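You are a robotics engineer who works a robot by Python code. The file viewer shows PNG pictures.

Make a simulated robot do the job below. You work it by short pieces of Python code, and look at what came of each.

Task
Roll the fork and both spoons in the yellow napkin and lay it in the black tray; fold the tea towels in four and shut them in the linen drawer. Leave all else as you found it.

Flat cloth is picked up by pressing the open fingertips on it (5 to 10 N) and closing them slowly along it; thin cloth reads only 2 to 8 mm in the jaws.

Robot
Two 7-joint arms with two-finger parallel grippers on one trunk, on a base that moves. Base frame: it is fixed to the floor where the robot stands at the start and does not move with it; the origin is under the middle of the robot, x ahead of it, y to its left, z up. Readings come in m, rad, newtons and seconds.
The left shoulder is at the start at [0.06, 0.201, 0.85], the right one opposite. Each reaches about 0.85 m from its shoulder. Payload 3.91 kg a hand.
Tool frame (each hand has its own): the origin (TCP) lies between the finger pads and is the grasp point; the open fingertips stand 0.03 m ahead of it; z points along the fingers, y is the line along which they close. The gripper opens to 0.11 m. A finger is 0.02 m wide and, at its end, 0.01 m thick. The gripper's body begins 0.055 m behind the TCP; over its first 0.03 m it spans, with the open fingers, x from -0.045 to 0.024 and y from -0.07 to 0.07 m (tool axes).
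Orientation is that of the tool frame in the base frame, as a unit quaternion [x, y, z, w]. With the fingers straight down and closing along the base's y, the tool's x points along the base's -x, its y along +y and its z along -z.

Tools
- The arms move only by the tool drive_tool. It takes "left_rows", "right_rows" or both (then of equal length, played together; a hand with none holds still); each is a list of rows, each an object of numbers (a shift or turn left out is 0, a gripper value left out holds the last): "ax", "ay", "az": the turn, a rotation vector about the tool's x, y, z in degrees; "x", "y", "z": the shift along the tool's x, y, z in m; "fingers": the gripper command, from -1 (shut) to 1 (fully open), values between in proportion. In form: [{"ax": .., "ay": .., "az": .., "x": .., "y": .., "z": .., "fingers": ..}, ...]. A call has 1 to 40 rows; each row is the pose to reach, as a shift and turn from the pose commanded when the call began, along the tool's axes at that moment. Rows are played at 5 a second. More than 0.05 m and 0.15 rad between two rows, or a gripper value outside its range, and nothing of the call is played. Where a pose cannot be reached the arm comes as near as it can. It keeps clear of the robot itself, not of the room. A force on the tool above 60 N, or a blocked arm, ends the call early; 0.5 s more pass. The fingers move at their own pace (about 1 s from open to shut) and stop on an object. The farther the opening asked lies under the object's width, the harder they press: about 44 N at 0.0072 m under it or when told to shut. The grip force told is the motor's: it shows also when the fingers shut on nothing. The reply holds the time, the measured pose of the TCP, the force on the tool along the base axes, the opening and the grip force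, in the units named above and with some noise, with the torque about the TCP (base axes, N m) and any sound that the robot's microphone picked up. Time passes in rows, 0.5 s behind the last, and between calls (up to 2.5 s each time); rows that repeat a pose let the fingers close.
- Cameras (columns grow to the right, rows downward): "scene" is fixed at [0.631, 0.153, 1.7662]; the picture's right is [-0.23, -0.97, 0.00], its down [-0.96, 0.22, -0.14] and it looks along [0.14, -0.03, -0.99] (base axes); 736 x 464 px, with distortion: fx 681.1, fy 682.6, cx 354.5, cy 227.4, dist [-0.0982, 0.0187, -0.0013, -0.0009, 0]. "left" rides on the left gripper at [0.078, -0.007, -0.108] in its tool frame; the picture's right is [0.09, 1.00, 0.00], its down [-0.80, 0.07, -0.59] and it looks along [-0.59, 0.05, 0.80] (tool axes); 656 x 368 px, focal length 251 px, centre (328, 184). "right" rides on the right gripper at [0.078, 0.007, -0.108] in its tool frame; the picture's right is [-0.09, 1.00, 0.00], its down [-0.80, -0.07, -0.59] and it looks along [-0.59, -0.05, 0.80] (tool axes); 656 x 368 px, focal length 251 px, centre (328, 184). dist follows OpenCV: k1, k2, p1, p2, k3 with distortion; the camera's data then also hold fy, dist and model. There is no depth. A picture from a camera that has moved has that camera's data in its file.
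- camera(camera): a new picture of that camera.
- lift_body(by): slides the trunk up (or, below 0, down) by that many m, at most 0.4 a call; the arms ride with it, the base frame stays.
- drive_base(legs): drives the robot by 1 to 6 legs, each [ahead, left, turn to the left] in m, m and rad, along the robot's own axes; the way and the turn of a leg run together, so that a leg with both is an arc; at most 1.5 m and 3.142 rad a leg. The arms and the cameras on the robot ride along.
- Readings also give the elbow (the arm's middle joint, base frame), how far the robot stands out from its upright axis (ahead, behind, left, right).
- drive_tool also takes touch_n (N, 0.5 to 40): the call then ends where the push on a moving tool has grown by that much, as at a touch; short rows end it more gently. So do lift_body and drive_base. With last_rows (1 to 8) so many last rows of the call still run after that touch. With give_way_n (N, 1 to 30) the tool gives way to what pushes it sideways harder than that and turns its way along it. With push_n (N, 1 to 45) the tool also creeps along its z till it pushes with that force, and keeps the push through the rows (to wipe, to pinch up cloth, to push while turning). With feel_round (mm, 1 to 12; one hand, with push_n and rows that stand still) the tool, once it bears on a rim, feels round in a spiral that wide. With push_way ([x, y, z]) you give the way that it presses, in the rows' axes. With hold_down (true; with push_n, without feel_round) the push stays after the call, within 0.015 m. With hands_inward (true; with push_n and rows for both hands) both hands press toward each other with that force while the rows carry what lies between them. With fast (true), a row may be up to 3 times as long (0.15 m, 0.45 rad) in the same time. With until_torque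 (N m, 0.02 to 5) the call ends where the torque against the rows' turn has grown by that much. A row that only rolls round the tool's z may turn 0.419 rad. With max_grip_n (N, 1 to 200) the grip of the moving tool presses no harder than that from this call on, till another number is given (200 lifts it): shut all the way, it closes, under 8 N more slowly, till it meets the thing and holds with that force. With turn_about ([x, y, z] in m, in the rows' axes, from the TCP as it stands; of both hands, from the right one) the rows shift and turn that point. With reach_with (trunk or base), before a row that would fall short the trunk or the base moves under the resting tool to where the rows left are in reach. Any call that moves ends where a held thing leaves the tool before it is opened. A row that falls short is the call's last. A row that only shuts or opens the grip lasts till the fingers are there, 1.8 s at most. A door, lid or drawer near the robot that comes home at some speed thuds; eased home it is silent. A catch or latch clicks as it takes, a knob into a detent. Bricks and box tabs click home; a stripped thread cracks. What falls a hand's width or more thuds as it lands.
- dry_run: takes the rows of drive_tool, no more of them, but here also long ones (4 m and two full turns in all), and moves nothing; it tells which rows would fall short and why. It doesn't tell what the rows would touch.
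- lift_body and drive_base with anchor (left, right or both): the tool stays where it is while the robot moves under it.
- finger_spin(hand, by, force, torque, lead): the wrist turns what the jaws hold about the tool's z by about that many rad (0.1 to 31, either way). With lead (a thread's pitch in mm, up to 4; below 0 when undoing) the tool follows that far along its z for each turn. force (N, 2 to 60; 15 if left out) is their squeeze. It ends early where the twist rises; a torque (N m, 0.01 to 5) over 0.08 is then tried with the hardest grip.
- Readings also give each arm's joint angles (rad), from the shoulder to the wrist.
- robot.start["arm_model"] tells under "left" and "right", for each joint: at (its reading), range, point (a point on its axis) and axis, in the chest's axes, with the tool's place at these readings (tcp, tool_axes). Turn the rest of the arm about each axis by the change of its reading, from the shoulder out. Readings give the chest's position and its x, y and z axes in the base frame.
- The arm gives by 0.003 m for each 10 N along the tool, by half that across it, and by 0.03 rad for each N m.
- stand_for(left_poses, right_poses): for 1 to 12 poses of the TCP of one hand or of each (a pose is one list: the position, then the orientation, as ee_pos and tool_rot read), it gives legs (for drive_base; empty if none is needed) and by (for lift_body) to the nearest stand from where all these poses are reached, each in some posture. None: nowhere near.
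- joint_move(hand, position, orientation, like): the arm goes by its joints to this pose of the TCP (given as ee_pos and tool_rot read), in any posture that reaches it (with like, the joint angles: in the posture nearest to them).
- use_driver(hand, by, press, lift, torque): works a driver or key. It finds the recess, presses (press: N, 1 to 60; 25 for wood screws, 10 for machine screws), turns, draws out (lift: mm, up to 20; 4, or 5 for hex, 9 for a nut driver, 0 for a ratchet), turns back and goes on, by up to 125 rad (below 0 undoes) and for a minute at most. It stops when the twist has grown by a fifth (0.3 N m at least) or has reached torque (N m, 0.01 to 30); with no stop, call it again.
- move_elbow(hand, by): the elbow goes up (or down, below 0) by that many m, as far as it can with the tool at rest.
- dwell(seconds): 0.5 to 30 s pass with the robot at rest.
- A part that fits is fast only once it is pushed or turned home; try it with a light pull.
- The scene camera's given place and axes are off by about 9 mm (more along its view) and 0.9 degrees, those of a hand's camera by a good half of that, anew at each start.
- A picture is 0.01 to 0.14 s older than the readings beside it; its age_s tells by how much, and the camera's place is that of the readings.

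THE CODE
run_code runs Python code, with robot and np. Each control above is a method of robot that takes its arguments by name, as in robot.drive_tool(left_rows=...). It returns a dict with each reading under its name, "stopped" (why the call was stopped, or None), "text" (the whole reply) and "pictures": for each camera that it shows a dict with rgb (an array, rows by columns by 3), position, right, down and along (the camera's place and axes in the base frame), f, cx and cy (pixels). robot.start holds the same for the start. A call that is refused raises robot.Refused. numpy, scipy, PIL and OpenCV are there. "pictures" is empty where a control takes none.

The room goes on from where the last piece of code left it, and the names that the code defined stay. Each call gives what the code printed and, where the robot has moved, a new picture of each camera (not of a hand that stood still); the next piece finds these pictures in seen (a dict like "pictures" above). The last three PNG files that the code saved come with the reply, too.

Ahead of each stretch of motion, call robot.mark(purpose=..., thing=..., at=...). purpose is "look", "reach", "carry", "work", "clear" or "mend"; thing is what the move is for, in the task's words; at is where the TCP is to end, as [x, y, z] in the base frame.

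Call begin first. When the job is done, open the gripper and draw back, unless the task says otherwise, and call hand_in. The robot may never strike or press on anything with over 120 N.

Request:
begin()

```text
The code runs in /workdir/runs/start0.
clock: 0.0
left_ee_pos: [0.4494, 0.3013, 1.0752]
left_tool_rot: [-0.001, 1.0, 0.0, 0.0]
left_ft_force: [0.0, 0.0, 0.0]
left_wrist_torque: [0.0, 0.0, 0.0]
left_finger_gap: 0.11
left_grasp_force: 0.1
left_joint angles: [-0.129, 0.307, 0.017, 0.881, -0.384, 1.977, -0.003]
left_elbow: [0.161, 0.3, 1.157]
right_ee_pos: [0.3672, -0.0857, 1.0119]
right_tool_rot: [0.0, 1.0, 0.0, -0.001]
right_ft_force: [0.0, 0.0, 0.0]
right_wrist_torque: [0.0, 0.0, 0.0]
right_finger_gap: 0.11
right_grasp_force: 0.1
right_joint angles: [-0.548, 0.222, 0.133, 1.428, -0.302, 1.714, 0.672]
right_elbow: [0.124, -0.278, 1.173]
trunk travel left (down, up): [-0.294, 0.296]
robot x, y, heading: [-0.0014, -0.0024, -0.002]
stands out: [0.49, 0.29, 0.37, 0.36]
chest position: [0.0013, 0.0003, 0.8501]
chest axes: [[1.0, 0.0, -0.0015], [0.0, 1.0, -0.0004], [0.0015, 0.0004, 1.0]]
at 0 s; pictures: scene, right, left
```

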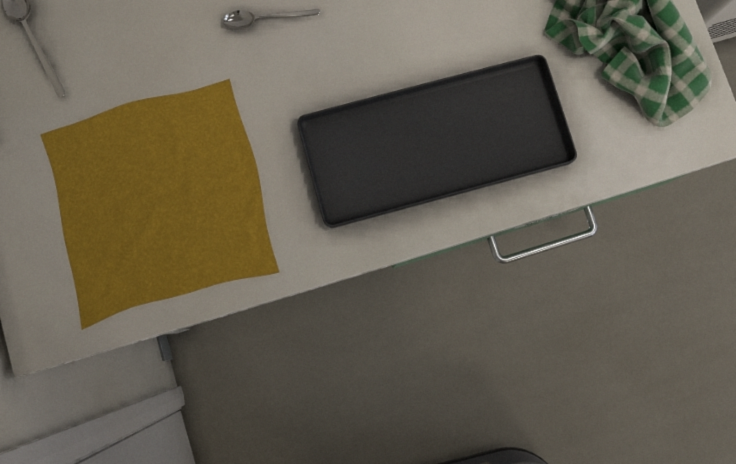

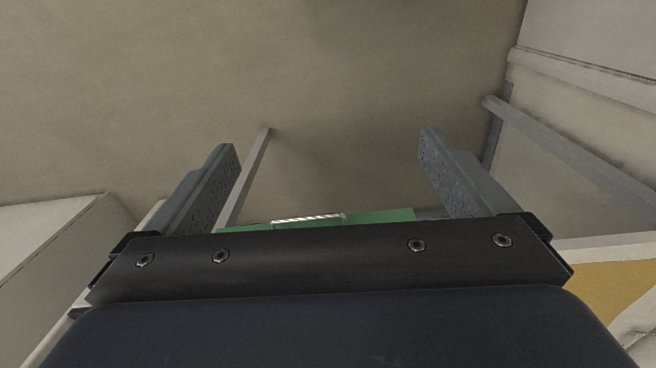

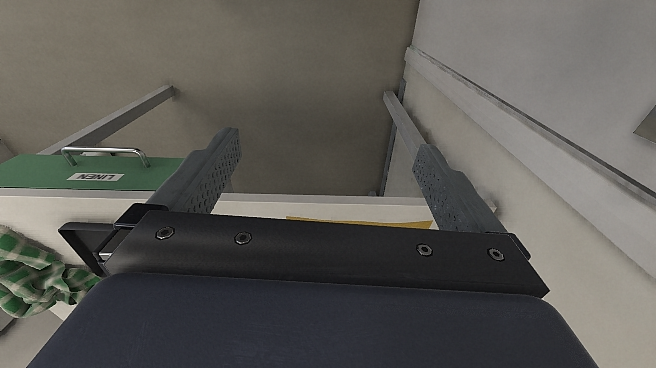

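```python
import json, os
from PIL import Image
s=robot.start
print(s.keys())
print(s['text'])
for k,p in s['pictures'].items():
    print(k,{a:(b if a!='rgb' else b.shape) for a,b in p.items()})
print(json.dumps(s['arm_model'],default=str))
print([m for m in dir(robot) if not m.startswith('_')])
print(os.getcwd(), os.listdir('.'))
for k,p in s['pictures'].items():
    im=Image.fromarray(p['rgb'])
    im=im.resize((im.width*2,im.height*2),Image.LANCZOS)
    if k!='scene': im=im.rotate(180)
    im.save(f'{k}_s.png')
```

```text
dict_keys(['stopped', 'text', 'clock', 'left_ee_pos', 'left_tool_rot', 'left_ft_force', 'left_wrist_torque', 'left_finger_gap', 'left_grasp_force', 'left_joint angles', 'left_elbow', 'right_ee_pos', 'right_tool_rot', 'right_ft_force', 'right_wrist_torque', 'right_finger_gap', 'right_grasp_force', 'right_joint angles', 'right_elbow', 'trunk travel left (down, up)', 'robot x, y, heading', 'stands out', 'chest position', 'chest axes', 'pictures', 'arm_model'])
clock: 0.0
left_ee_pos: [0.4494, 0.3013, 1.0752]
left_tool_rot: [-0.001, 1.0, 0.0, 0.0]
left_ft_force: [0.0, 0.0, 0.0]
left_wrist_torque: [0.0, 0.0, 0.0]
left_finger_gap: 0.11
left_grasp_force: 0.1
left_joint angles: [-0.129, 0.307, 0.017, 0.881, -0.384, 1.977, -0.003]
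left_elbow: [0.161, 0.3, 1.157]
right_ee_pos: [0.3672, -0.0857, 1.0119]
right_tool_rot: [0.0, 1.0, 0.0, -0.001]
right_ft_force: [0.0, 0.0, 0.0]
right_wrist_torque: [0.0, 0.0, 0.0]
right_finger_gap: 0.11
right_grasp_force: 0.1
right_joint angles: [-0.548, 0.222, 0.133, 1.428, -0.302, 1.714, 0.672]
right_elbow: [0.124, -0.278, 1.173]
trunk travel left (down, up): [-0.294, 0.296]
robot x, y, heading: [-0.0014, -0.0024, -0.002]
stands out: [0.49, 0.29, 0.37, 0.36]
chest position: [0.0013, 0.0003, 0.8501]
chest axes: [[1.0, 0.0, -0.0015], [0.0, 1.0, -0.0004], [0.0015, 0.0004, 1.0]]
scene {'position': array([0.631 , 0.153 , 1.7662]), 'right': array([-0.2272, -0.9739,  0.    ]), 'down': array([-0.9638,  0.2248, -0.1434]), 'along': array([ 0.1396, -0.0326, -0.9897]), 'f': 681.1, 'cx': 354.5, 'cy': 227.4, 'fy': 682.6, 'dist': array([-0.0982,  0.0187, -0.0013, -0.0009,  0.    ]), 'model': 'radial', 'age_s': 0.042, 'rgb': (464, 736, 3)}
right {'position': array([ 0.2904, -0.0785,  1.1215]), 'right': array([ 0.0897,  0.9959, -0.0027]), 'down': array([ 0.8023, -0.0707,  0.5928]), 'along': array([ 0.5902, -0.0553, -0.8054]), 'f': 250.8, 'cx': 328.0, 'cy': 184.0, 'age_s': 0.044, 'rgb': (368, 656, 3)}
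left {'position': array([0.3718, 0.2945, 1.184 ]), 'right': array([-0.0887,  0.9961, -0.0021]), 'down': array([0.8019, 0.0726, 0.5931]), 'along': array([ 0.5908,  0.051 , -0.8052]), 'f': 250.8, 'cx': 328.0, 'cy': 184.0, 'age_s': 0.036, 'rgb': (368, 656, 3)}
{"left": {"at": [-0.12863, 0.30665, 0.0171, 0.88104, -0.38415, 1.97763, -0.00279], "range": [[-2.25147, 2.25147], [-1.46608, 2.05949], [-2.56563, 2.56563], [0.03491, 2.6529], [-2.86234, 2.86234], [-2.00713, 2.00713], [-3.00197, 3.00197]], "point": [[0.0589, 0.146, -0.1508], [0.0587, 0.2011, 0.0004], [0.0889, 0.2305, 0.0926], [0.1594, 0.2992, 0.3078], [0.251, 0.2996, 0.3475], [0.4457, 0.3004, 0.4319], [0.4458, 0.3004, 0.3619]], "axis": [[-0.0014, 0.3425, 0.9395], [0.1288, 0.9317, -0.3395], [-0.298, -0.2902, -0.9094], [0.145, 0.9279, -0.3436], [-0.9174, -0.004, -0.3979], [-0.0045, 1.0, 0.0003], [-0.0024, -0.0003, 1.0]], "slides": [false, false, false, false, false, false, false], "tcp": [0.4462, 0.3005, 0.2269], "tool_axes": [[-1.0, -0.0016, -0.0024], [-0.0016, 1.0, 0.0003], [0.0024, 0.0003, -1.0]]}, "right": {"at": [-0.54838, 0.22253, 0.13195, 1.4275, -0.30247, 1.71391, 0.67108], "range": [[-2.25147, 2.25147], [-1.46608, 2.05949], [-2.56563, 2.56563], [0.03491, 2.6529], [-2.86234, 2.86234], [-2.00713, 2.00713], [-3.00197, 3.00197]], "point": [[0.0589, -0.1465, -0.1509], [0.0587, -0.2017, 0.0002], [0.0777, -0.2247, 0.0972], [0.1219, -0.2784, 0.3233], [0.1993, -0.217, 0.3377], [0.3638, -0.0865, 0.3682], [0.3639, -0.0865, 0.2982]], "axis": [[0.0014, 0.3433, -0.9393], [-0.5217, 0.8016, 0.2921], [0.1869, -0.2268, 0.9559], [-0.6267, 0.7217, 0.2938], [0.7754, 0.6149, 0.1437], [-0.6212, 0.7837, -0.001], [0.0015, -0.0001, -1.0]], "slides": [false, false, false, false, false, false, false], "tcp": [0.3641, -0.0866, 0.1632], "tool_axes":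 [[-1.0, 0.0008, -0.0015], [0.0008, 1.0, -0.0001], [0.0015, -0.0001, -1.0]]}}
['Refused', 'start']
/workdir/runs/start0 ['now.json', '.link', '.new', '.mark', '.shown', 'printed.txt', 'pics']
at 0 s; pictures: scene_s.png, right_s.png, left_s.png
```

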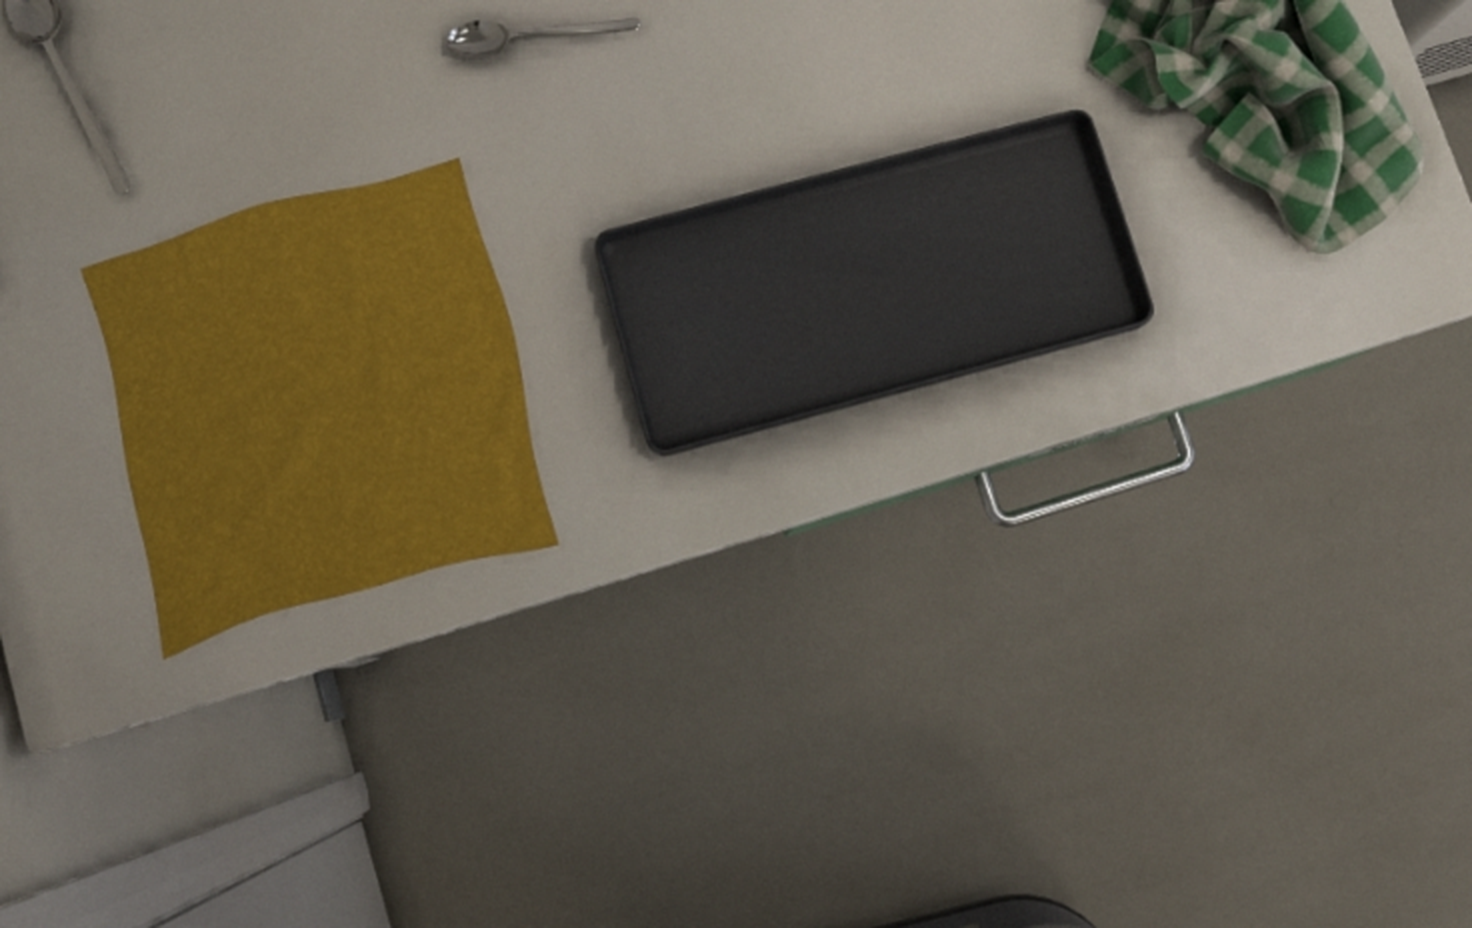

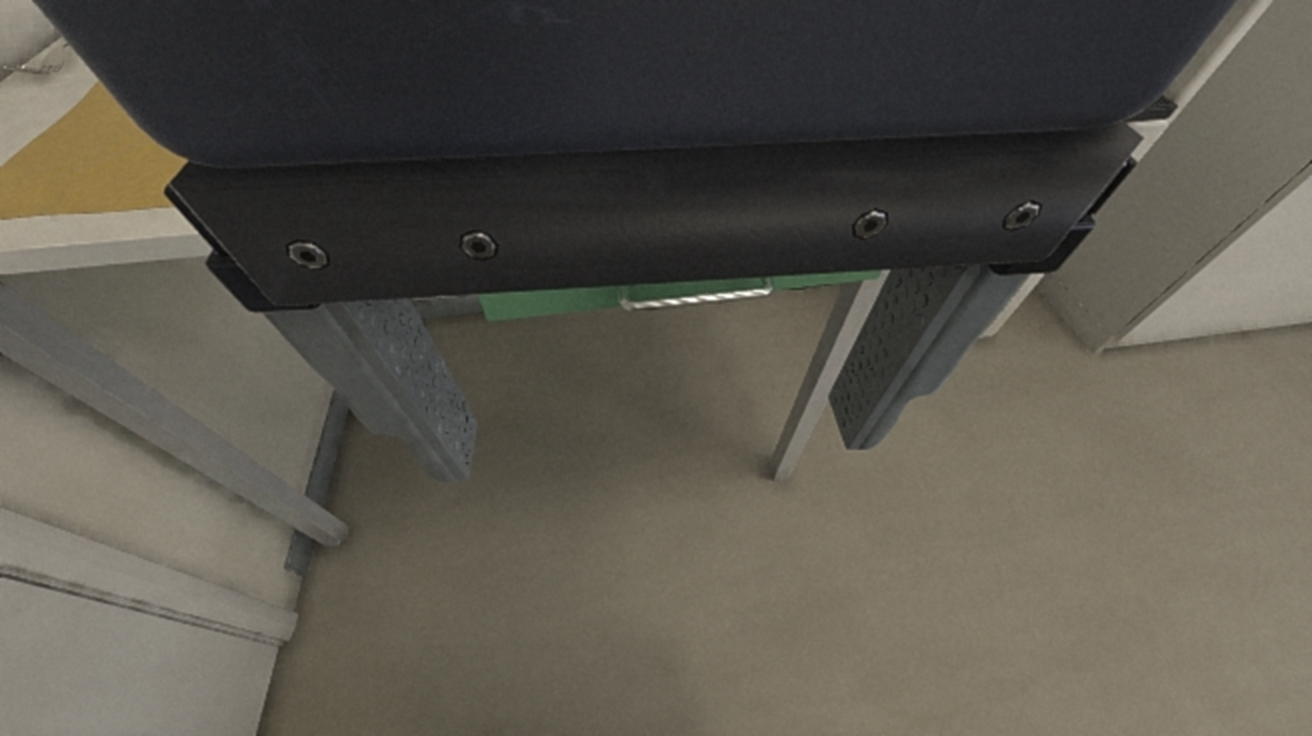

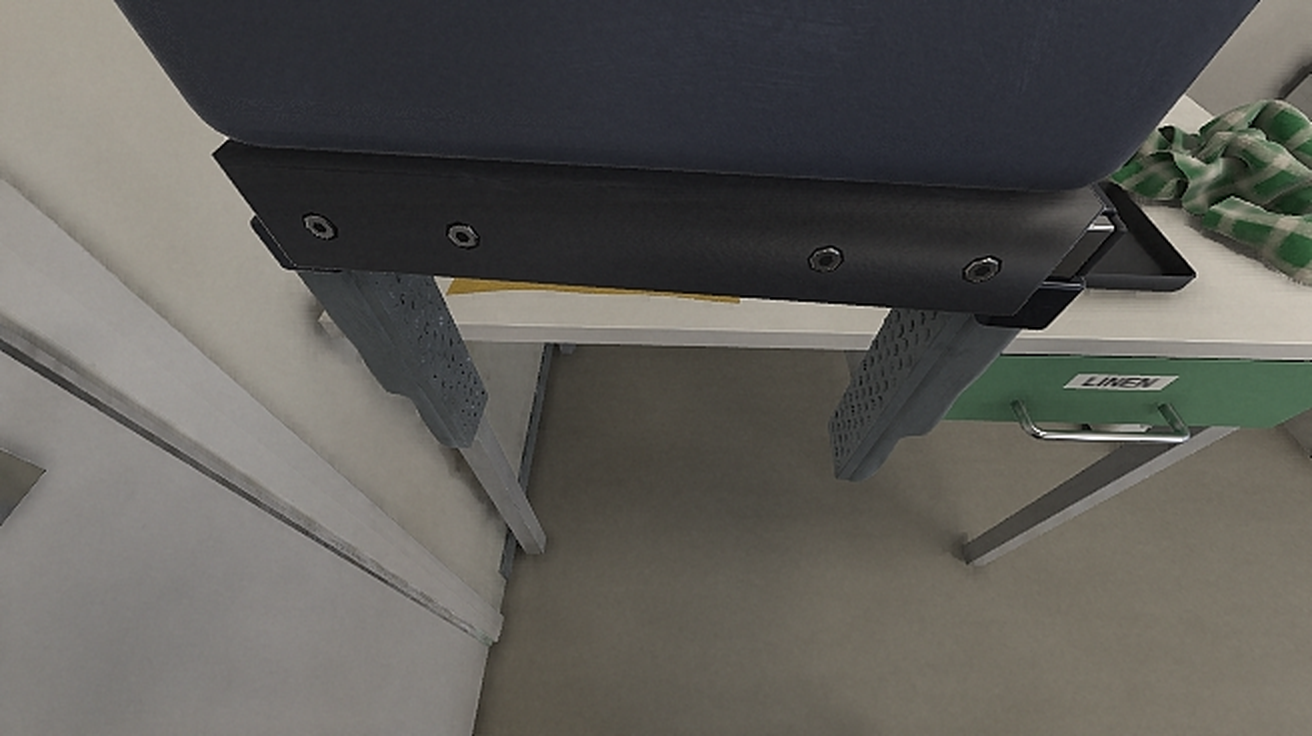

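```python
import cv2
from scipy.spatial.transform import Rotation as Rot
def ray(p,u,v):
    if 'dist' in p and p.get('dist') is not None:
        K=np.array([[p['f'],0,p['cx']],[0,p.get('fy',p['f']),p['cy']],[0,0,1.]])
        xy=cv2.undistortPoints(np.array([[[u,v]]],float),K,np.array(p['dist'],float))[0,0]
    else:
        xy=np.array([(u-p['cx'])/p['f'],(v-p['cy'])/p['f']])
    d=xy[0]*np.array(p['right'])+xy[1]*np.array(p['down'])+np.array(p['along'])
    return np.array(p['position'],float),d/np.linalg.norm(d)
def onz(p,u,v,z):
    o,d=ray(p,u,v); return o+d*(z-o[2])/d[2]
def tri(*rs):
    A=np.zeros((3,3));b=np.zeros(3)
    for o,d in rs:
        M=np.eye(3)-np.outer(d,d);A+=M;b+=M@o
    x=np.linalg.solve(A,b)
    return x,[float(np.linalg.norm(np.cross(x-o,d))) for o,d in rs]
def proj(p,X):
    X=np.atleast_2d(np.array(X,float))-np.array(p['position'])
    c=np.stack([X@p['right'],X@p['down'],X@p['along']],1)
    x=c[:,0]/c[:,2];y=c[:,1]/c[:,2]
    if 'dist' in p and p.get('dist') is not None:
        k1,k2,p1,p2,k3=p['dist'];r2=x*x+y*y
        f=1+k1*r2+k2*r2**2+k3*r2**3
        x,y=x*f+2*p1*x*y+p2*(r2+2*x*x),y*f+p1*(r2+2*y*y)+2*p2*x*y
    return np.stack([p['f']*x+p['cx'],p.get('fy',p['f'])*y+p['cy']],1),c[:,2]
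np.set_printoptions(precision=4,suppress=True)
P0=s['pictures']
S=lambda u,v:ray(P0['scene'],u/2-.25,v/2-.25)
L=lambda u,v:ray(P0['left'],655.25-u/2,367.25-v/2)
Rr=lambda u,v:ray(P0['right'],655.25-u/2,367.25-v/2)
print('napkin nr',tri(S(557,544),L(739,302)))
print('table nl',tri(S(28,750),L(322,318)))
print('tray nr',tri(S(1150,320),L(1195,275)))
print('handle l',tri(S(1003,520),L(1030,435),Rr(627,305)))
print('handle r',tri(S(1190,462),L(1186,437),Rr(770,291)))
print('handle la',tri(S(982,474),L(1018,403)))
print('leg r',tri(L(968,562),Rr(778,480)))
print('leg l',tri(L(535,552),Rr(338,543)))
```

```text
napkin nr (array([0.7283, 0.24  , 0.8174]), [0.00041537497623420435, 0.0004153749762341451])
table nl (array([0.6678, 0.6374, 0.8209]), [0.0044239175846797815, 0.0044239175846797945])
tray nr (array([ 0.7835, -0.2025,  0.841 ]), [0.0012627019374599998, 0.0012627019374598272])
handle l (array([ 0.6751, -0.0884,  0.7085]), [0.0063126415089265545, 0.00763287583698605, 0.00644716316707818])
handle r (array([ 0.6852, -0.2509,  0.7084]), [0.0031246239637659303, 0.005705442190013679, 0.0037142072819442216])
handle la (array([ 0.7161, -0.0917,  0.6976]), [0.0026539648300807767, 0.0026539648300808434])
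leg r (array([ 0.7843, -0.4431, -0.0859]), [0.0031121950947513243, 0.003112195094751579])
leg l (array([ 0.7023,  0.6055, -0.0391]), [0.004582210690616562, 0.004582210690616724])
at 0 s; pictures: none, as the robot has not moved
```

```python
from PIL import ImageDraw
def ortho(p,z,x0,x1,y0,y1,res=0.001,name=None,grid=0.05,gain=1.0,marks=()):
    # up = +x, left = +y
    H=int(round((x1-x0)/res));W=int(round((y1-y0)/res))
    xs=x1-(np.arange(H)+.5)*res; ys=y1-(np.arange(W)+.5)*res
    X,Y=np.meshgrid(xs,ys,indexing='ij')
    uv,dep=proj(p,np.stack([X.ravel(),Y.ravel(),np.full(X.size,z)],1))
    uv[dep<=0.01]=-10
    if p.get('dist') is not None:
        pp={k:v for k,v in p.items() if k!='dist'}
        uv0,_=proj(pp,np.stack([X.ravel(),Y.ravel(),np.full(X.size,z)],1))
        uv[np.hypot(uv0[:,0]-p['cx'],uv0[:,1]-p['cy'])>600]=-10
    img=cv2.remap(p['rgb'],uv[:,0].reshape(H,W).astype('f4'),uv[:,1].reshape(H,W).astype('f4'),cv2.INTER_CUBIC)
    img=np.clip(img.astype(float)*gain,0,255).astype('u1')
    if name is None: return img
    im=Image.fromarray(img);d=ImageDraw.Draw(im,'RGBA')
    if grid:
        for x in np.arange(np.ceil(x0/grid)*grid,x1,grid):
            r=(x1-x)/res;d.line([(0,r),(W,r)],fill=(0,255,255,60));d.text((2,r),f'{x:.2f}',fill=(255,255,0))
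        for y in np.arange(np.ceil(y0/grid)*grid,y1,grid):
            c=(y1-y)/res;d.line([(c,0),(c,H)],fill=(0,255,255,60));d.text((c+2,2),f'{y:.2f}',fill=(255,255,0))
    for m in marks:
        r=(x1-m[0])/res;c=(y1-m[1])/res;d.ellipse([c-3,r-3,c+3,r+3],outline=(255,0,0))
    im.save(name);return img
ZT=0.82
ortho(P0['scene'],ZT,0.55,1.3,-0.6,0.75,name='o.png',gain=1.3);
```

```text
at 0 s; pictures: o.png
```

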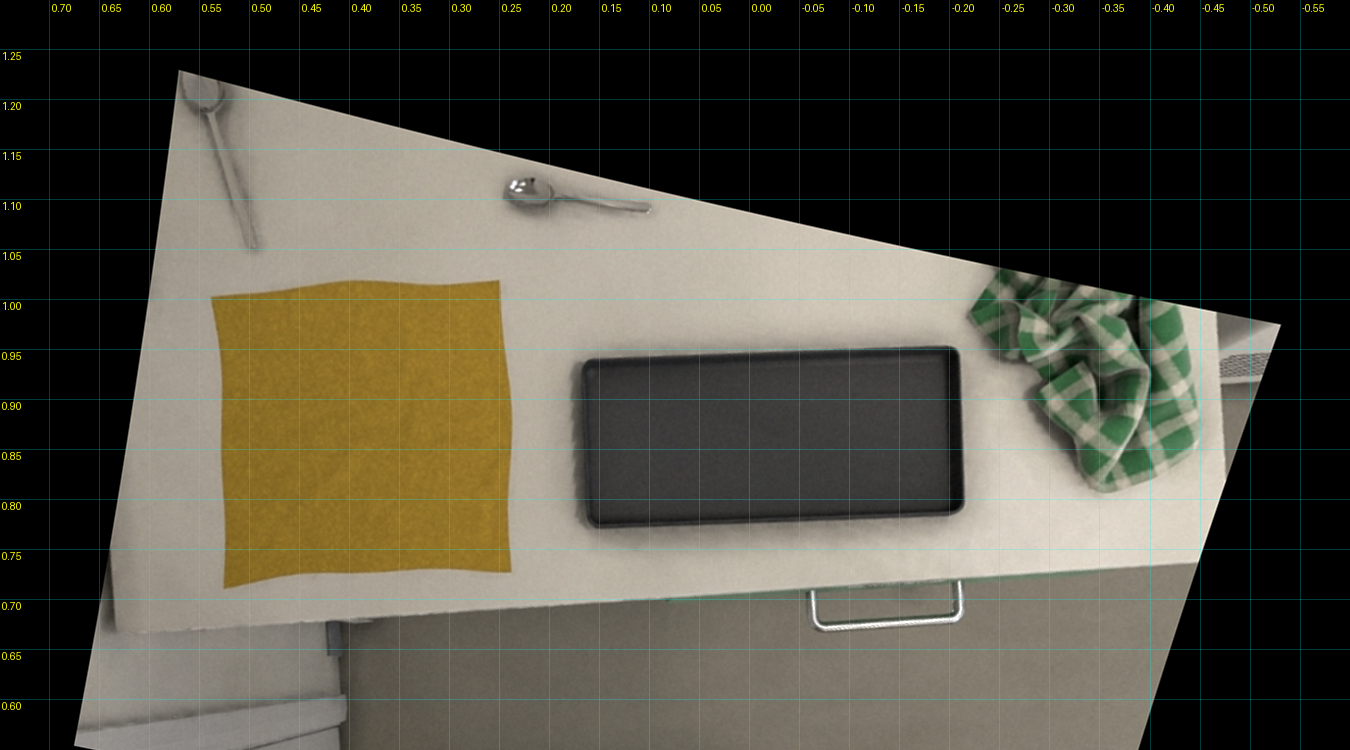

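```python
for z in (0.1,0.2,0.3): print('dark thing',onz(P0['scene'],515,448,z),onz(P0['scene'],545,463,z))
def Lz(u,v,z): o,d=L(u,v); return o+d*(z-o[2])/d[2]
def Rz(u,v,z): o,d=Rr(u,v); return o+d*(z-o[2])/d[2]
print('wall base',Lz(475,735,0),Lz(500,640,0),Lz(505,575,0),Lz(555,345,0))
print('wall base R',Rz(260,735,0),Rz(295,635,0),Rz(300,572,0))
print('cab',Rz(1100,350,0),Rz(1311,322,0),Rz(1040,295,0))
print('back leg',Lz(568,352,0))
print('table edge',[onz(P0['scene'],u/2,v/2,ZT) for u,v in [(28,750),(790,529),(1470,317),(1395,0)]])
def Ly(u,v,y): o,d=L(u,v); return o+d*(y-o[1])/d[1]
print('plate on door',Ly(45,470,0.63),Ly(0,450,0.63),Ly(0,525,0.63))
r=robot.stand_for(left_poses=[[1.13,0.52,0.85,0,1,0,0],[0.78,0.5,0.85,0,1,0,0]],right_poses=[[1.10,0.17,0.85,0,1,0,0],[0.75,0.27,0.85,0,1,0,0]])
print(r['text'])
```

```text
dark thing [ 0.2582 -0.156   0.1   ] [ 0.206  -0.2181  0.1   ]
dark thing [ 0.2806 -0.1374  0.2   ] [ 0.2315 -0.1958  0.2   ]
dark thing [ 0.3029 -0.1189  0.3   ] [ 0.257  -0.1735  0.3   ]
wall base [0.3431 0.6322 0.    ] [0.5042 0.6282 0.    ] [0.6317 0.6519 0.    ] [1.2938 0.6765 0.    ]
wall base R [0.3548 0.6252 0.    ] [0.5148 0.6159 0.    ] [0.6374 0.645  0.    ]
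cab [ 1.0589 -1.4271  0.    ] [ 1.1046 -2.1216  0.    ] [ 1.2821 -1.3747  0.    ]
back leg [1.2709 0.6322 0.    ]
table edge [array([0.6694, 0.6332, 0.82  ]), array([0.7009, 0.0787, 0.82  ]), array([ 0.7363, -0.4474,  0.82  ]), array([ 0.9866, -0.47  ,  0.82  ])]
plate on door [0.4573 0.63   0.9336] [0.4574 0.63   0.9568] [0.4278 0.63   0.9325]
legs: [[0.6, 0.225, 0.0]]
by: -0.1
at 0 s; pictures: scene
```

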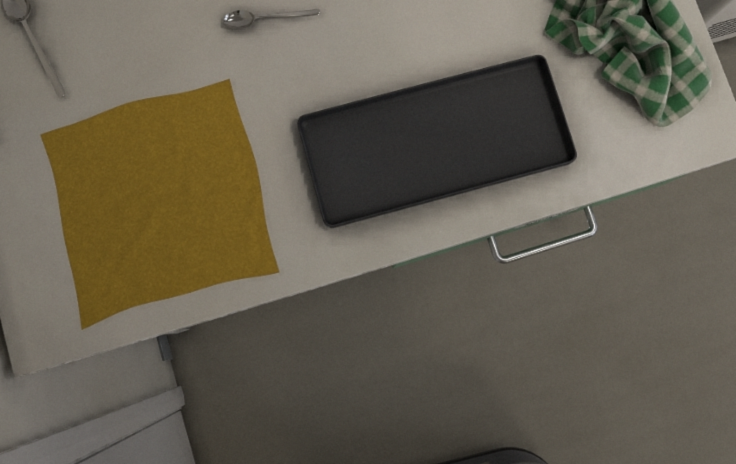

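```python
lib = r'''
import numpy as np, cv2
from PIL import Image, ImageDraw
from scipy.spatial.transform import Rotation as Rot, Slerp
from scipy.optimize import least_squares
AM=robot.start['arm_model']
def fk(h,q):
    m=AM[h];R=np.eye(3);t=np.zeros(3);pts=[]
    for i in range(7):
        a=np.array(m['axis'][i]);a=a/np.linalg.norm(a);p=np.array(m['point'][i])
        pts.append(R@p+t)
        Ri=Rot.from_rotvec(a*(q[i]-m['at'][i])).as_matrix()
        t=R@(p-Ri@p)+t;R=R@Ri
    return R@np.array(m['tcp'])+t,R@np.array(m['tool_axes']).T,np.array(pts)
def chest(st=None):
    st=st or ST
    return np.array(st['chest position']),np.array(st['chest axes']).T
def ik(h,p,R,q0,ch=None,w=0.02):
    c,C=ch or chest()
    pl=C.T@(np.array(p)-c);Rl=C.T@R
    rg=np.array(AM[h]['range'])
    def f(q):
        pp,RR,_=fk(h,q)
        return np.r_[(pp-pl)*10,Rot.from_matrix(RR@Rl.T).as_rotvec()*2,w*(q-q0)]
    r=least_squares(f,np.clip(q0,rg[:,0]+.02,rg[:,1]-.02),bounds=(rg[:,0]+.01,rg[:,1]-.01))
    pp,RR,pts=fk(h,r.x)
    return r.x,np.linalg.norm(pp-pl),np.degrees(Rot.from_matrix(RR@Rl.T).magnitude()),pts@C.T+c
R0=np.diag([-1.,1,-1])
def down(yaw=0,pitch=0,roll=0):
    # yaw about base z; pitch>0 swings the fingertips toward the hand's forward (+x at yaw 0); roll>0 swings them toward its left
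    return Rot.from_euler('z',yaw,degrees=True).as_matrix()@Rot.from_euler('y',-pitch,degrees=True).as_matrix()@Rot.from_euler('x',roll,degrees=True).as_matrix()@R0
ST=dict(robot.start); PIC=dict(robot.start['pictures'])
FING={'left':1.0,'right':1.0}
def upd(r):
    for k,v in r.items():
        if k not in('pictures','arm_model'): ST[k]=v
    PIC.update(r.get('pictures') or {})
    return r
def pose(h): return np.array(ST[h+'_ee_pos'],float),Rot.from_quat(ST[h+'_tool_rot']).as_matrix()
def gap2f(g): return float(np.clip(g/0.055-1,-1,1))
def show(r=None,hs=('left','right')):
    if r is not None:
        print('stopped:',r.get('stopped'),'| t',r.get('clock'))
        known=('clock','left_','right_','trunk','robot x','stands','chest')
        ex=[l for l in r['text'].split('\n') if not l.startswith(known)]
        if ex: print('  ',' / '.join(ex))
    for h in hs:
        print(h,'p',ST[h+'_ee_pos'],'z',np.round(pose(h)[1][:,2],2),'y',np.round(pose(h)[1][:,1],2),'F',ST[h+'_ft_force'],'gap',ST[h+'_finger_gap'],'g',ST[h+'_grasp_force'],'elb',ST[h+'_elbow'])
def samp(p0,R0_,f0,wps,v=0.04,w=0.13,blend=True):
    # wps: list of (p,R,fingers[,n rows]); returns per-segment row counts
    ns=[];p,R=p0,R0_
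    for wp in wps:
        P=p if wp[0] is None else np.array(wp[0],float);Q=R if wp[1] is None else wp[1]
        n=max(1,int(np.ceil(np.linalg.norm(P-p)/v-1e-6)),int(np.ceil(Rot.from_matrix(R.T@Q).magnitude()/w-1e-6)))
        if len(wp)>3 and wp[3]: n=max(wp[3],int(np.ceil(np.linalg.norm(P-p)/0.049)),int(np.ceil(Rot.from_matrix(R.T@Q).magnitude()/0.147)))
        ns.append(n);p,R=P,Q
    return ns
def path(p0,R0_,f0,wps,ns):
    out=[];p,R,f=p0,R0_,f0
    for wp,n in zip(wps,ns):
        P=p if wp[0] is None else np.array(wp[0],float);Q=R if wp[1] is None else wp[1]
        F=f if (len(wp)<3 or wp[2] is None) else wp[2]
        rv=Rot.from_matrix(R.T@Q).as_rotvec()
        for i in range(1,n+1):
            t=i/n;out.append((p+(P-p)*t,R@Rot.from_rotvec(rv*t).as_matrix(),f+(F-f)*t))
        p,R,f=P,Q,F
    return out
def torows(p0,R0_,pts):
    rows=[]
    for P,Q,F in pts:
        d=R0_.T@(P-p0);a=np.degrees(Rot.from_matrix(R0_.T@Q).as_rotvec())
        rows.append(dict(x=float(d[0]),y=float(d[1]),z=float(d[2]),ax=float(a[0]),ay=float(a[1]),az=float(a[2]),fingers=float(np.clip(F,-1,1))))
    return rows
CMD={}
def base_pose(h):
    p,R=pose(h)
    if h in CMD and np.linalg.norm(CMD[h][0]-p)<0.006 and Rot.from_matrix(CMD[h][1].T@R).magnitude()<0.04: return CMD[h]
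    return p,R
def plan(left=None,right=None,v=0.04,w=0.13,smooth=True):
    W={h:x for h,x in(('left',left),('right',right)) if x}
    B={h:base_pose(h) for h in W}
    NS={h:samp(*B[h],FING[h],W[h],v,w) for h in W}
    if len(W)==2 and len(left)==len(right):
        m=[max(a,b) for a,b in zip(NS['left'],NS['right'])];NS={h:m for h in W}
    PT={h:path(*B[h],FING[h],W[h],NS[h]) for h in W}
    n=max(len(x) for x in PT.values())
    for h in PT:
        PT[h]+= [PT[h][-1]]*(n-len(PT[h]))
        if smooth and n>2:
            P=np.array([B[h][0]]+[x[0] for x in PT[h]]);P2=P.copy()
            for i in range(1,n):
                if min(np.linalg.norm(P[i]-P[i-1]),np.linalg.norm(P[i+1]-P[i]))>0.02: P2[i]=.25*P[i-1]+.5*P[i]+.25*P[i+1]
            PT[h]=[(P2[i+1],x[1],x[2]) for i,x in enumerate(PT[h])]
    return B,PT
def dry(left=None,right=None,v=0.04,w=0.13):
    B,PT=plan(left,right,v,w)
    r=robot.dry_run(**{h+'_rows':torows(*B[h],PT[h]) for h in PT})
    print(len(next(iter(PT.values()))),'rows:',r['text']);return r
def go(left=None,right=None,v=0.04,w=0.13,smooth=True,quiet=False,**kw):
    B,PT=plan(left,right,v,w,smooth)
    n=len(next(iter(PT.values())))
    for i in range(0,n,40):
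        r=upd(robot.drive_tool(**{h+'_rows':torows(*B[h],PT[h][i:i+40]) for h in PT},**kw))
        for h in PT:
            last=PT[h][min(i+39,n-1)];FING[h]=last[2];B[h]=last[:2]
            if r['stopped'] or 'push_n' in kw or 'give_way_n' in kw: CMD.pop(h,None)
            else: CMD[h]=last[:2]
        if r['stopped']: break
    if not quiet: show(r,tuple(PT))
    return r
def cam(n):
    r=robot.camera(camera=n);PIC.update(r['pictures']);return r['pictures'][n]
def big(p,name,k=2,rot=False,box=None,gain=1.0):
    im=Image.fromarray(np.clip(p['rgb']*float(gain),0,255).astype('u1'))
    if box: im=im.crop(box)
    im=im.resize((int(im.width*k),int(im.height*k)),Image.LANCZOS)
    if rot: im=im.rotate(180)
    im.save(name)
def mark(purpose,thing,at): robot.mark(purpose=purpose,thing=thing,at=[float(x) for x in at])
'''
open('lib.py','w').write(lib); exec(lib)
for h in('left','right'):
    p,R,pts=fk(h,np.array(ST[h+'_joint angles']));c,C=chest();print(C@p+c,C@pts[3]+c)
def chs(x,y,z,th=0): return np.array([x,y,z]),Rot.from_euler('z',th).as_matrix()
for z in (0.85,0.95,1.05,1.14):
  for h,p,yaw in (('left',[1.13,0.52,0.85],15),('left',[0.75,0.5,0.85],90),('left',[0.75,0.5,0.85],0),('right',[1.10,0.17,0.85],90),('right',[0.75,0.27,0.85],0)):
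    q,e,a,pts=ik(h,p,down(yaw),np.array(ST[h+'_joint angles']),chs(0.45,0.13,z,0.064))
    print(z,h,p,yaw,np.round(q,2),round(e,3),round(a,1),pts[3])
dry(left=[([0.6,0.3,1.1],down(0,20),1)])
```

```text
[0.4481 0.3007 1.0761] [0.1613 0.2996 1.1575]
[ 0.3653 -0.0861  1.0129] [ 0.1236 -0.2781  1.1733]
0.85 left [1.13, 0.52, 0.85] 15 [ 0.1   1.19  0.02  0.04 -0.38  1.75 -0.01] 0.021 6.0 [0.802  0.4269 0.9594]
0.85 left [0.75, 0.5, 0.85] 90 [ 0.11 -0.07 -0.14  1.95 -0.37  1.2   1.38] 0.0 0.0 [0.4644 0.4458 1.168 ]
0.85 left [0.75, 0.5, 0.85] 0 [ 0.04 -0.07 -0.2   1.95 -0.38  1.2  -0.18] 0.0 0.0 [0.4638 0.4471 1.1675]
0.85 right [1.1, 0.17, 0.85] 90 [-0.41  1.36  0.07  0.04 -0.4   1.85 -1.17] 0.004 1.2 [0.8176 0.0509 0.9623]
0.85 right [0.75, 0.27, 0.85] 0 [-0.88  0.64  0.15  1.59 -0.29  1.23  1.21] 0.0 0.0 [ 0.6473 -0.006   1.1578]
0.95 left [1.13, 0.52, 0.85] 15 [ 0.15  1.33  0.02  0.04 -0.37  1.66 -0.01] 0.009 2.8 [0.8142 0.4304 1.0106]
0.95 left [0.75, 0.5, 0.85] 90 [ 0.07  0.11 -0.33  2.11 -0.39  0.83  1.37] 0.0 0.0 [0.5242 0.454  1.2653]
0.95 left [0.75, 0.5, 0.85] 0 [ 0.18  0.11 -0.21  2.11 -0.41  0.84 -0.18] 0.0 0.0 [0.5223 0.4575 1.2641]
0.95 right [1.1, 0.17, 0.85] 90 [-0.32  1.31  0.2   0.45 -0.51  1.53 -1.07] 0.0 0.0 [0.8269 0.0189 1.0664]
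0.95 right [0.75, 0.27, 0.85] 0 [-0.87  0.78  0.09  1.73 -0.33  0.94  1.24] 0.0 0.0 [0.6686 0.031  1.2382]
1.05 left [1.13, 0.52, 0.85] 15 [ 0.21  1.47  0.03  0.04 -0.37  1.53 -0.01] 0.005 1.6 [0.8193 0.4319 1.0596]
1.05 left [0.75, 0.5, 0.85] 90 [-0.1   0.47 -0.7   2.17 -0.02  0.42  1.01] 0.0 0.0 [0.6412 0.4322 1.3394]
1.05 left [0.75, 0.5, 0.85] 0 [ 0.34  0.38 -0.17  2.17 -0.54  0.49 -0.08] 0.0 0.0 [0.6048 0.4882 1.331 ]
1.05 right [1.1, 0.17, 0.85] 90 [-0.25  1.41  0.21  0.56 -0.56  1.33 -1.03] 0.0 0.0 [0.84   0.0137 1.1289]
1.05 right [0.75, 0.27, 0.85] 0 [-0.89  0.99 -0.01  1.79 -0.34  0.67  1.25] 0.0 0.0 [0.6888 0.0869 1.3001]
1.14 left [1.13, 0.52, 0.85] 15 [ 0.25  1.6   0.03  0.04 -0.37  1.38 -0.01] 0.008 2.3 [0.8174 0.4313 1.1032]
1.14 left [0.75, 0.5, 0.85] 90 [ 0.13  0.75 -0.53  2.13  0.28  0.17  0.73] 0.0 0.0 [0.7159 0.4622 1.3628]
1.14 left [0.75, 0.5, 0.85] 0 [ 0.32  0.7  -0.3   2.13 -0.61  0.19 -0.01] 0.0 0.0 [0.6909 0.4997 1.3614]
1.14 right [1.1, 0.17, 0.85] 90 [-0.22  1.58  0.18  0.49 -0.56  1.22 -1.05] 0.0 0.0 [0.8464 0.0231 1.1627]
1.14 right [0.75, 0.27, 0.85] 0 [-0.92  1.22 -0.11  1.75 -0.28  0.45  1.2 ] 0.0 0.0 [0.7007 0.1424 1.3354]
4 rows: left hand would fall short: row 4 (row 4: joint 4 at its end (1 is at the shoulder); short by 0.005 m and 0.017 rad; the last pose is in reach with the trunk moved by 0.1 m; with reach_with the robot looks for a place from which the rows are in reach)
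at 0 s; pictures: scene
```

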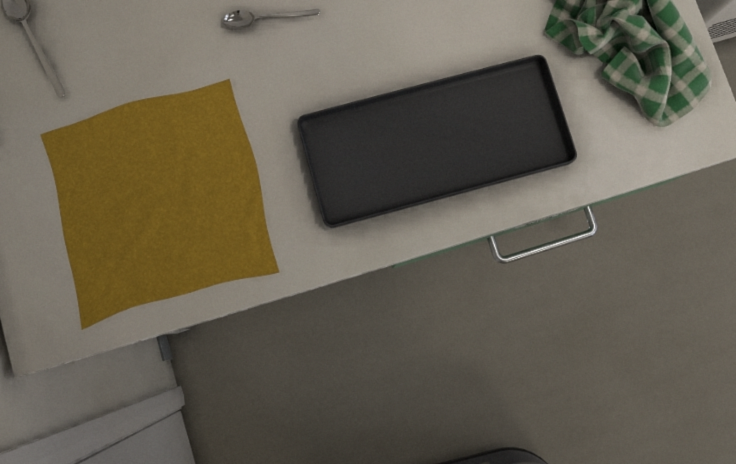

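```python
mark('reach','fork and spoons',[0.89,0.46,1.27])
r=upd(robot.lift_body(by=0.2)); show(r)
r=upd(robot.drive_base(legs=[[0.465,0.11,0.066]])); show(r)
print(r['text'])
for n in('scene','left','right'): cam(n)
P1=dict(PIC)
big(P1['left'],'l.png',2,True);big(P1['right'],'r.png',2,True)
```

```text
stopped: None | t 3.0
left p [0.4502, 0.3018, 1.2745] z [-0. -0. -1.] y [-0.  1. -0.] F [0.0, -0.1, -0.2] gap 0.11 g 0.0 elb [0.161, 0.3, 1.358]
right p [0.3677, -0.0858, 1.2114] z [-0. -0. -1.] y [ 0.  1. -0.] F [0.0, 0.0, 0.0] gap 0.11 g 0.0 elb [0.124, -0.278, 1.373]
stopped: None | t 5.9
left p [0.8883, 0.4601, 1.2762] z [ 0. -0. -1.] y [-0.08  1.   -0.  ] F [-0.5, -0.1, 0.0] gap 0.11 g 0.1 elb [0.602, 0.4381, 1.358]
right p [0.8349, 0.0678, 1.2128] z [ 0. -0. -1.] y [-0.08  1.   -0.  ] F [0.0, 0.0, 0.2] gap 0.11 g 0.0 elb [0.608, -0.143, 1.373]
clock: 5.9
left_ee_pos: [0.8883, 0.4601, 1.2762]
left_tool_rot: [-0.038, 0.999, -0.001, 0.0]
left_ft_force: [-0.5, -0.1, 0.0]
left_wrist_torque: [0.02, -0.05, -0.01]
left_finger_gap: 0.11
left_grasp_force: 0.1
left_joint angles: [-0.126, 0.304, 0.021, 0.883, -0.386, 1.979, -0.002]
left_elbow: [0.602, 0.4381, 1.358]
right_ee_pos: [0.8349, 0.0678, 1.2128]
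right_tool_rot: [-0.038, 0.999, -0.001, 0.0]
right_ft_force: [0.0, 0.0, 0.2]
right_wrist_torque: [0.0, 0.0, 0.0]
right_finger_gap: 0.11
right_grasp_force: 0.0
right_joint angles: [-0.543, 0.22, 0.141, 1.429, -0.304, 1.716, 0.674]
right_elbow: [0.608, -0.143, 1.373]
trunk travel left (down, up): [-0.495, 0.095]
robot x, y, heading: [0.461, 0.1254, 0.076]
stands out: [0.49, 0.29, 0.37, 0.36]
chest position: [0.465, 0.1266, 1.0503]
chest axes: [[0.9972, 0.0744, -0.0007], [-0.0744, 0.9972, -0.0002], [0.0007, 0.0002, 1.0]]
at 6 s; pictures: scene, right, left, l.png, r.png
```

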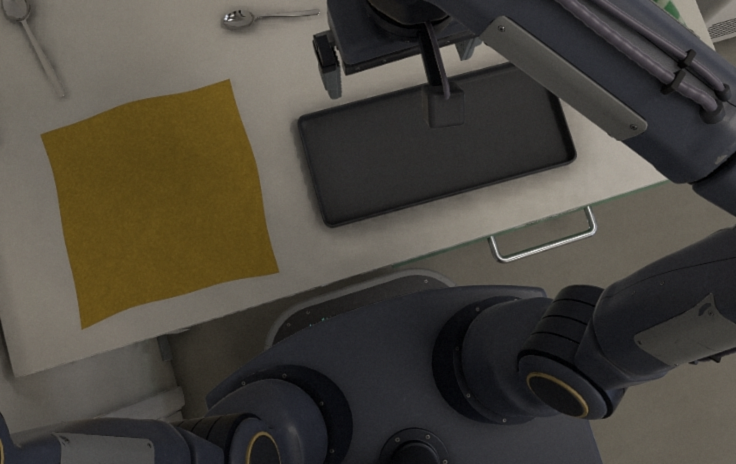

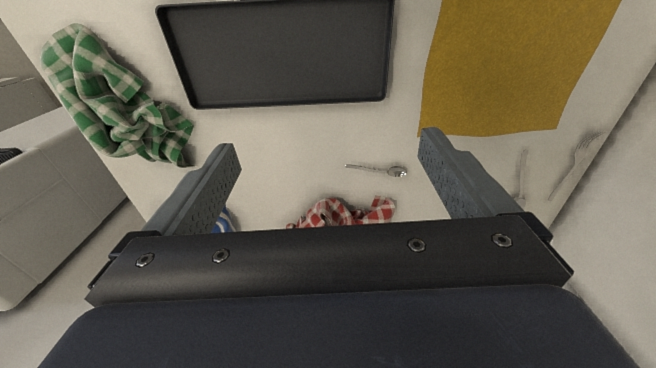

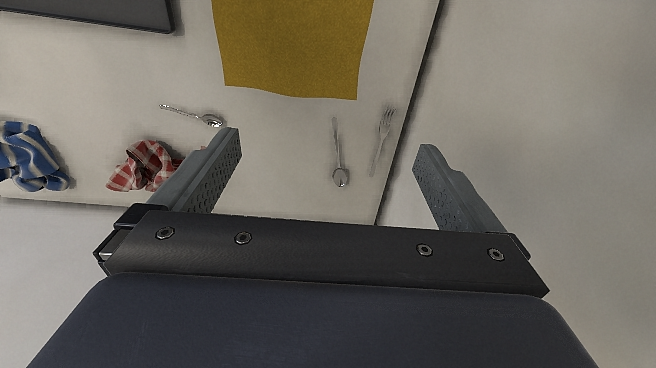

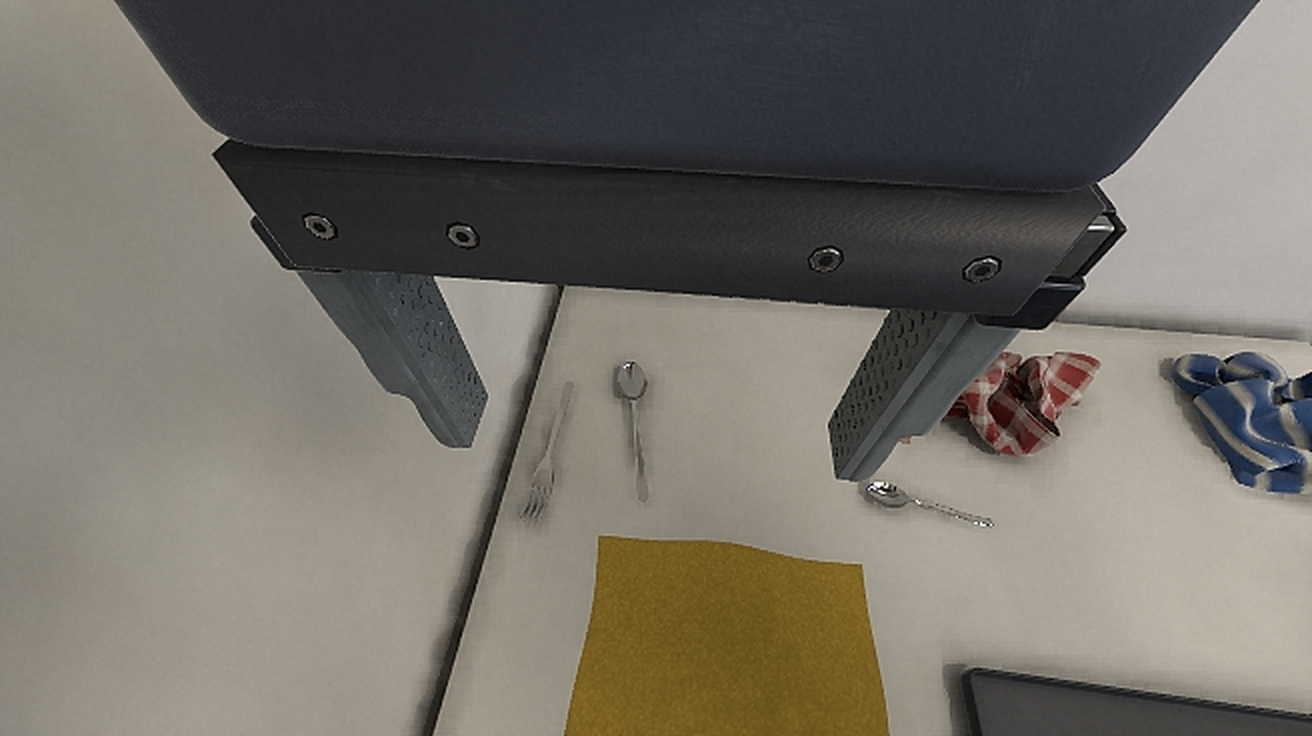

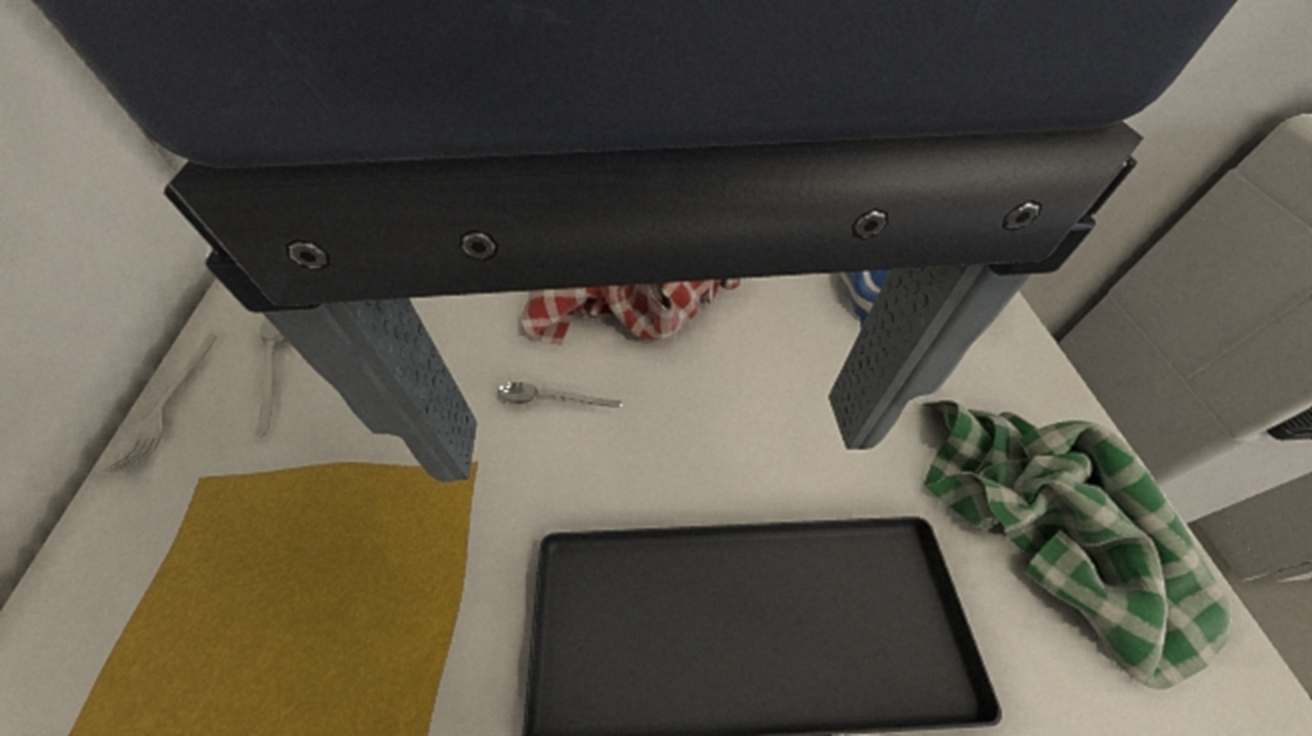

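```python
def H2(p,u,v): return ray(p,655.25-u/2,367.25-v/2)
L1=lambda u,v:H2(P1['left'],u,v); R1=lambda u,v:H2(P1['right'],u,v)
print('nap far l',tri(L1(598,535),R1(198,478)),tri(S(82,268),L1(598,535),R1(198,478)))
print('nap far r',tri(L1(863,565),R1(477,463)),tri(S(459,157),L1(863,565),R1(477,463)))
print('sm spoon tip',tri(L1(993,524),R1(622,404)),tri(S(639,23),L1(993,524),R1(622,404)))
print('big spoon tip',tri(L1(643,499),R1(261,436)),tri(S(126,194),L1(643,499),R1(261,436)))
print('fork end',tri(L1(570,382),R1(214,337)))
print('tray far l',tri(L1(967,672),R1(543,537)))
ortho(P1['left'],ZT,0.8,1.55,-0.5,0.8,name='ol.png',gain=1.2);
ortho(P1['right'],ZT,0.7,1.45,-0.55,0.75,name='or.png',gain=1.2);
```

```text
nap far l (array([0.9773, 0.5355, 0.8363]), [0.0013936931312532844, 0.0013936931312532417]) (array([0.9821, 0.532 , 0.8406]), [0.01270126130358095, 0.00790929063447001, 0.004903299641699057])
nap far r (array([0.9921, 0.2523, 0.8342]), [0.0006663509658636102, 0.0006663509658634136]) (array([0.9987, 0.2508, 0.836 ]), [0.013740095451870816, 0.007535889915925008, 0.0062149573301659945])
sm spoon tip (array([1.0652, 0.1015, 0.8283]), [0.002445065177088985, 0.002445065177088683]) (array([1.0729, 0.1005, 0.8281]), [0.013183765279150647, 0.009241786033632337, 0.004018352090636393])
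big spoon tip (array([1.0265, 0.4945, 0.8341]), [0.0015587320784885552, 0.0015587320784888063]) (array([1.0318, 0.4927, 0.836 ]), [0.011604691756083958, 0.0073614326885550144, 0.004250280291559769])
fork end (array([1.1721, 0.6204, 0.8307]), [0.0009492445898023168, 0.0009492445898020236])
tray far l (array([0.9072, 0.1705, 0.849 ]), [0.0020235007704118868, 0.0020235007704116708])
at 6 s; pictures: ol.png, or.png
```

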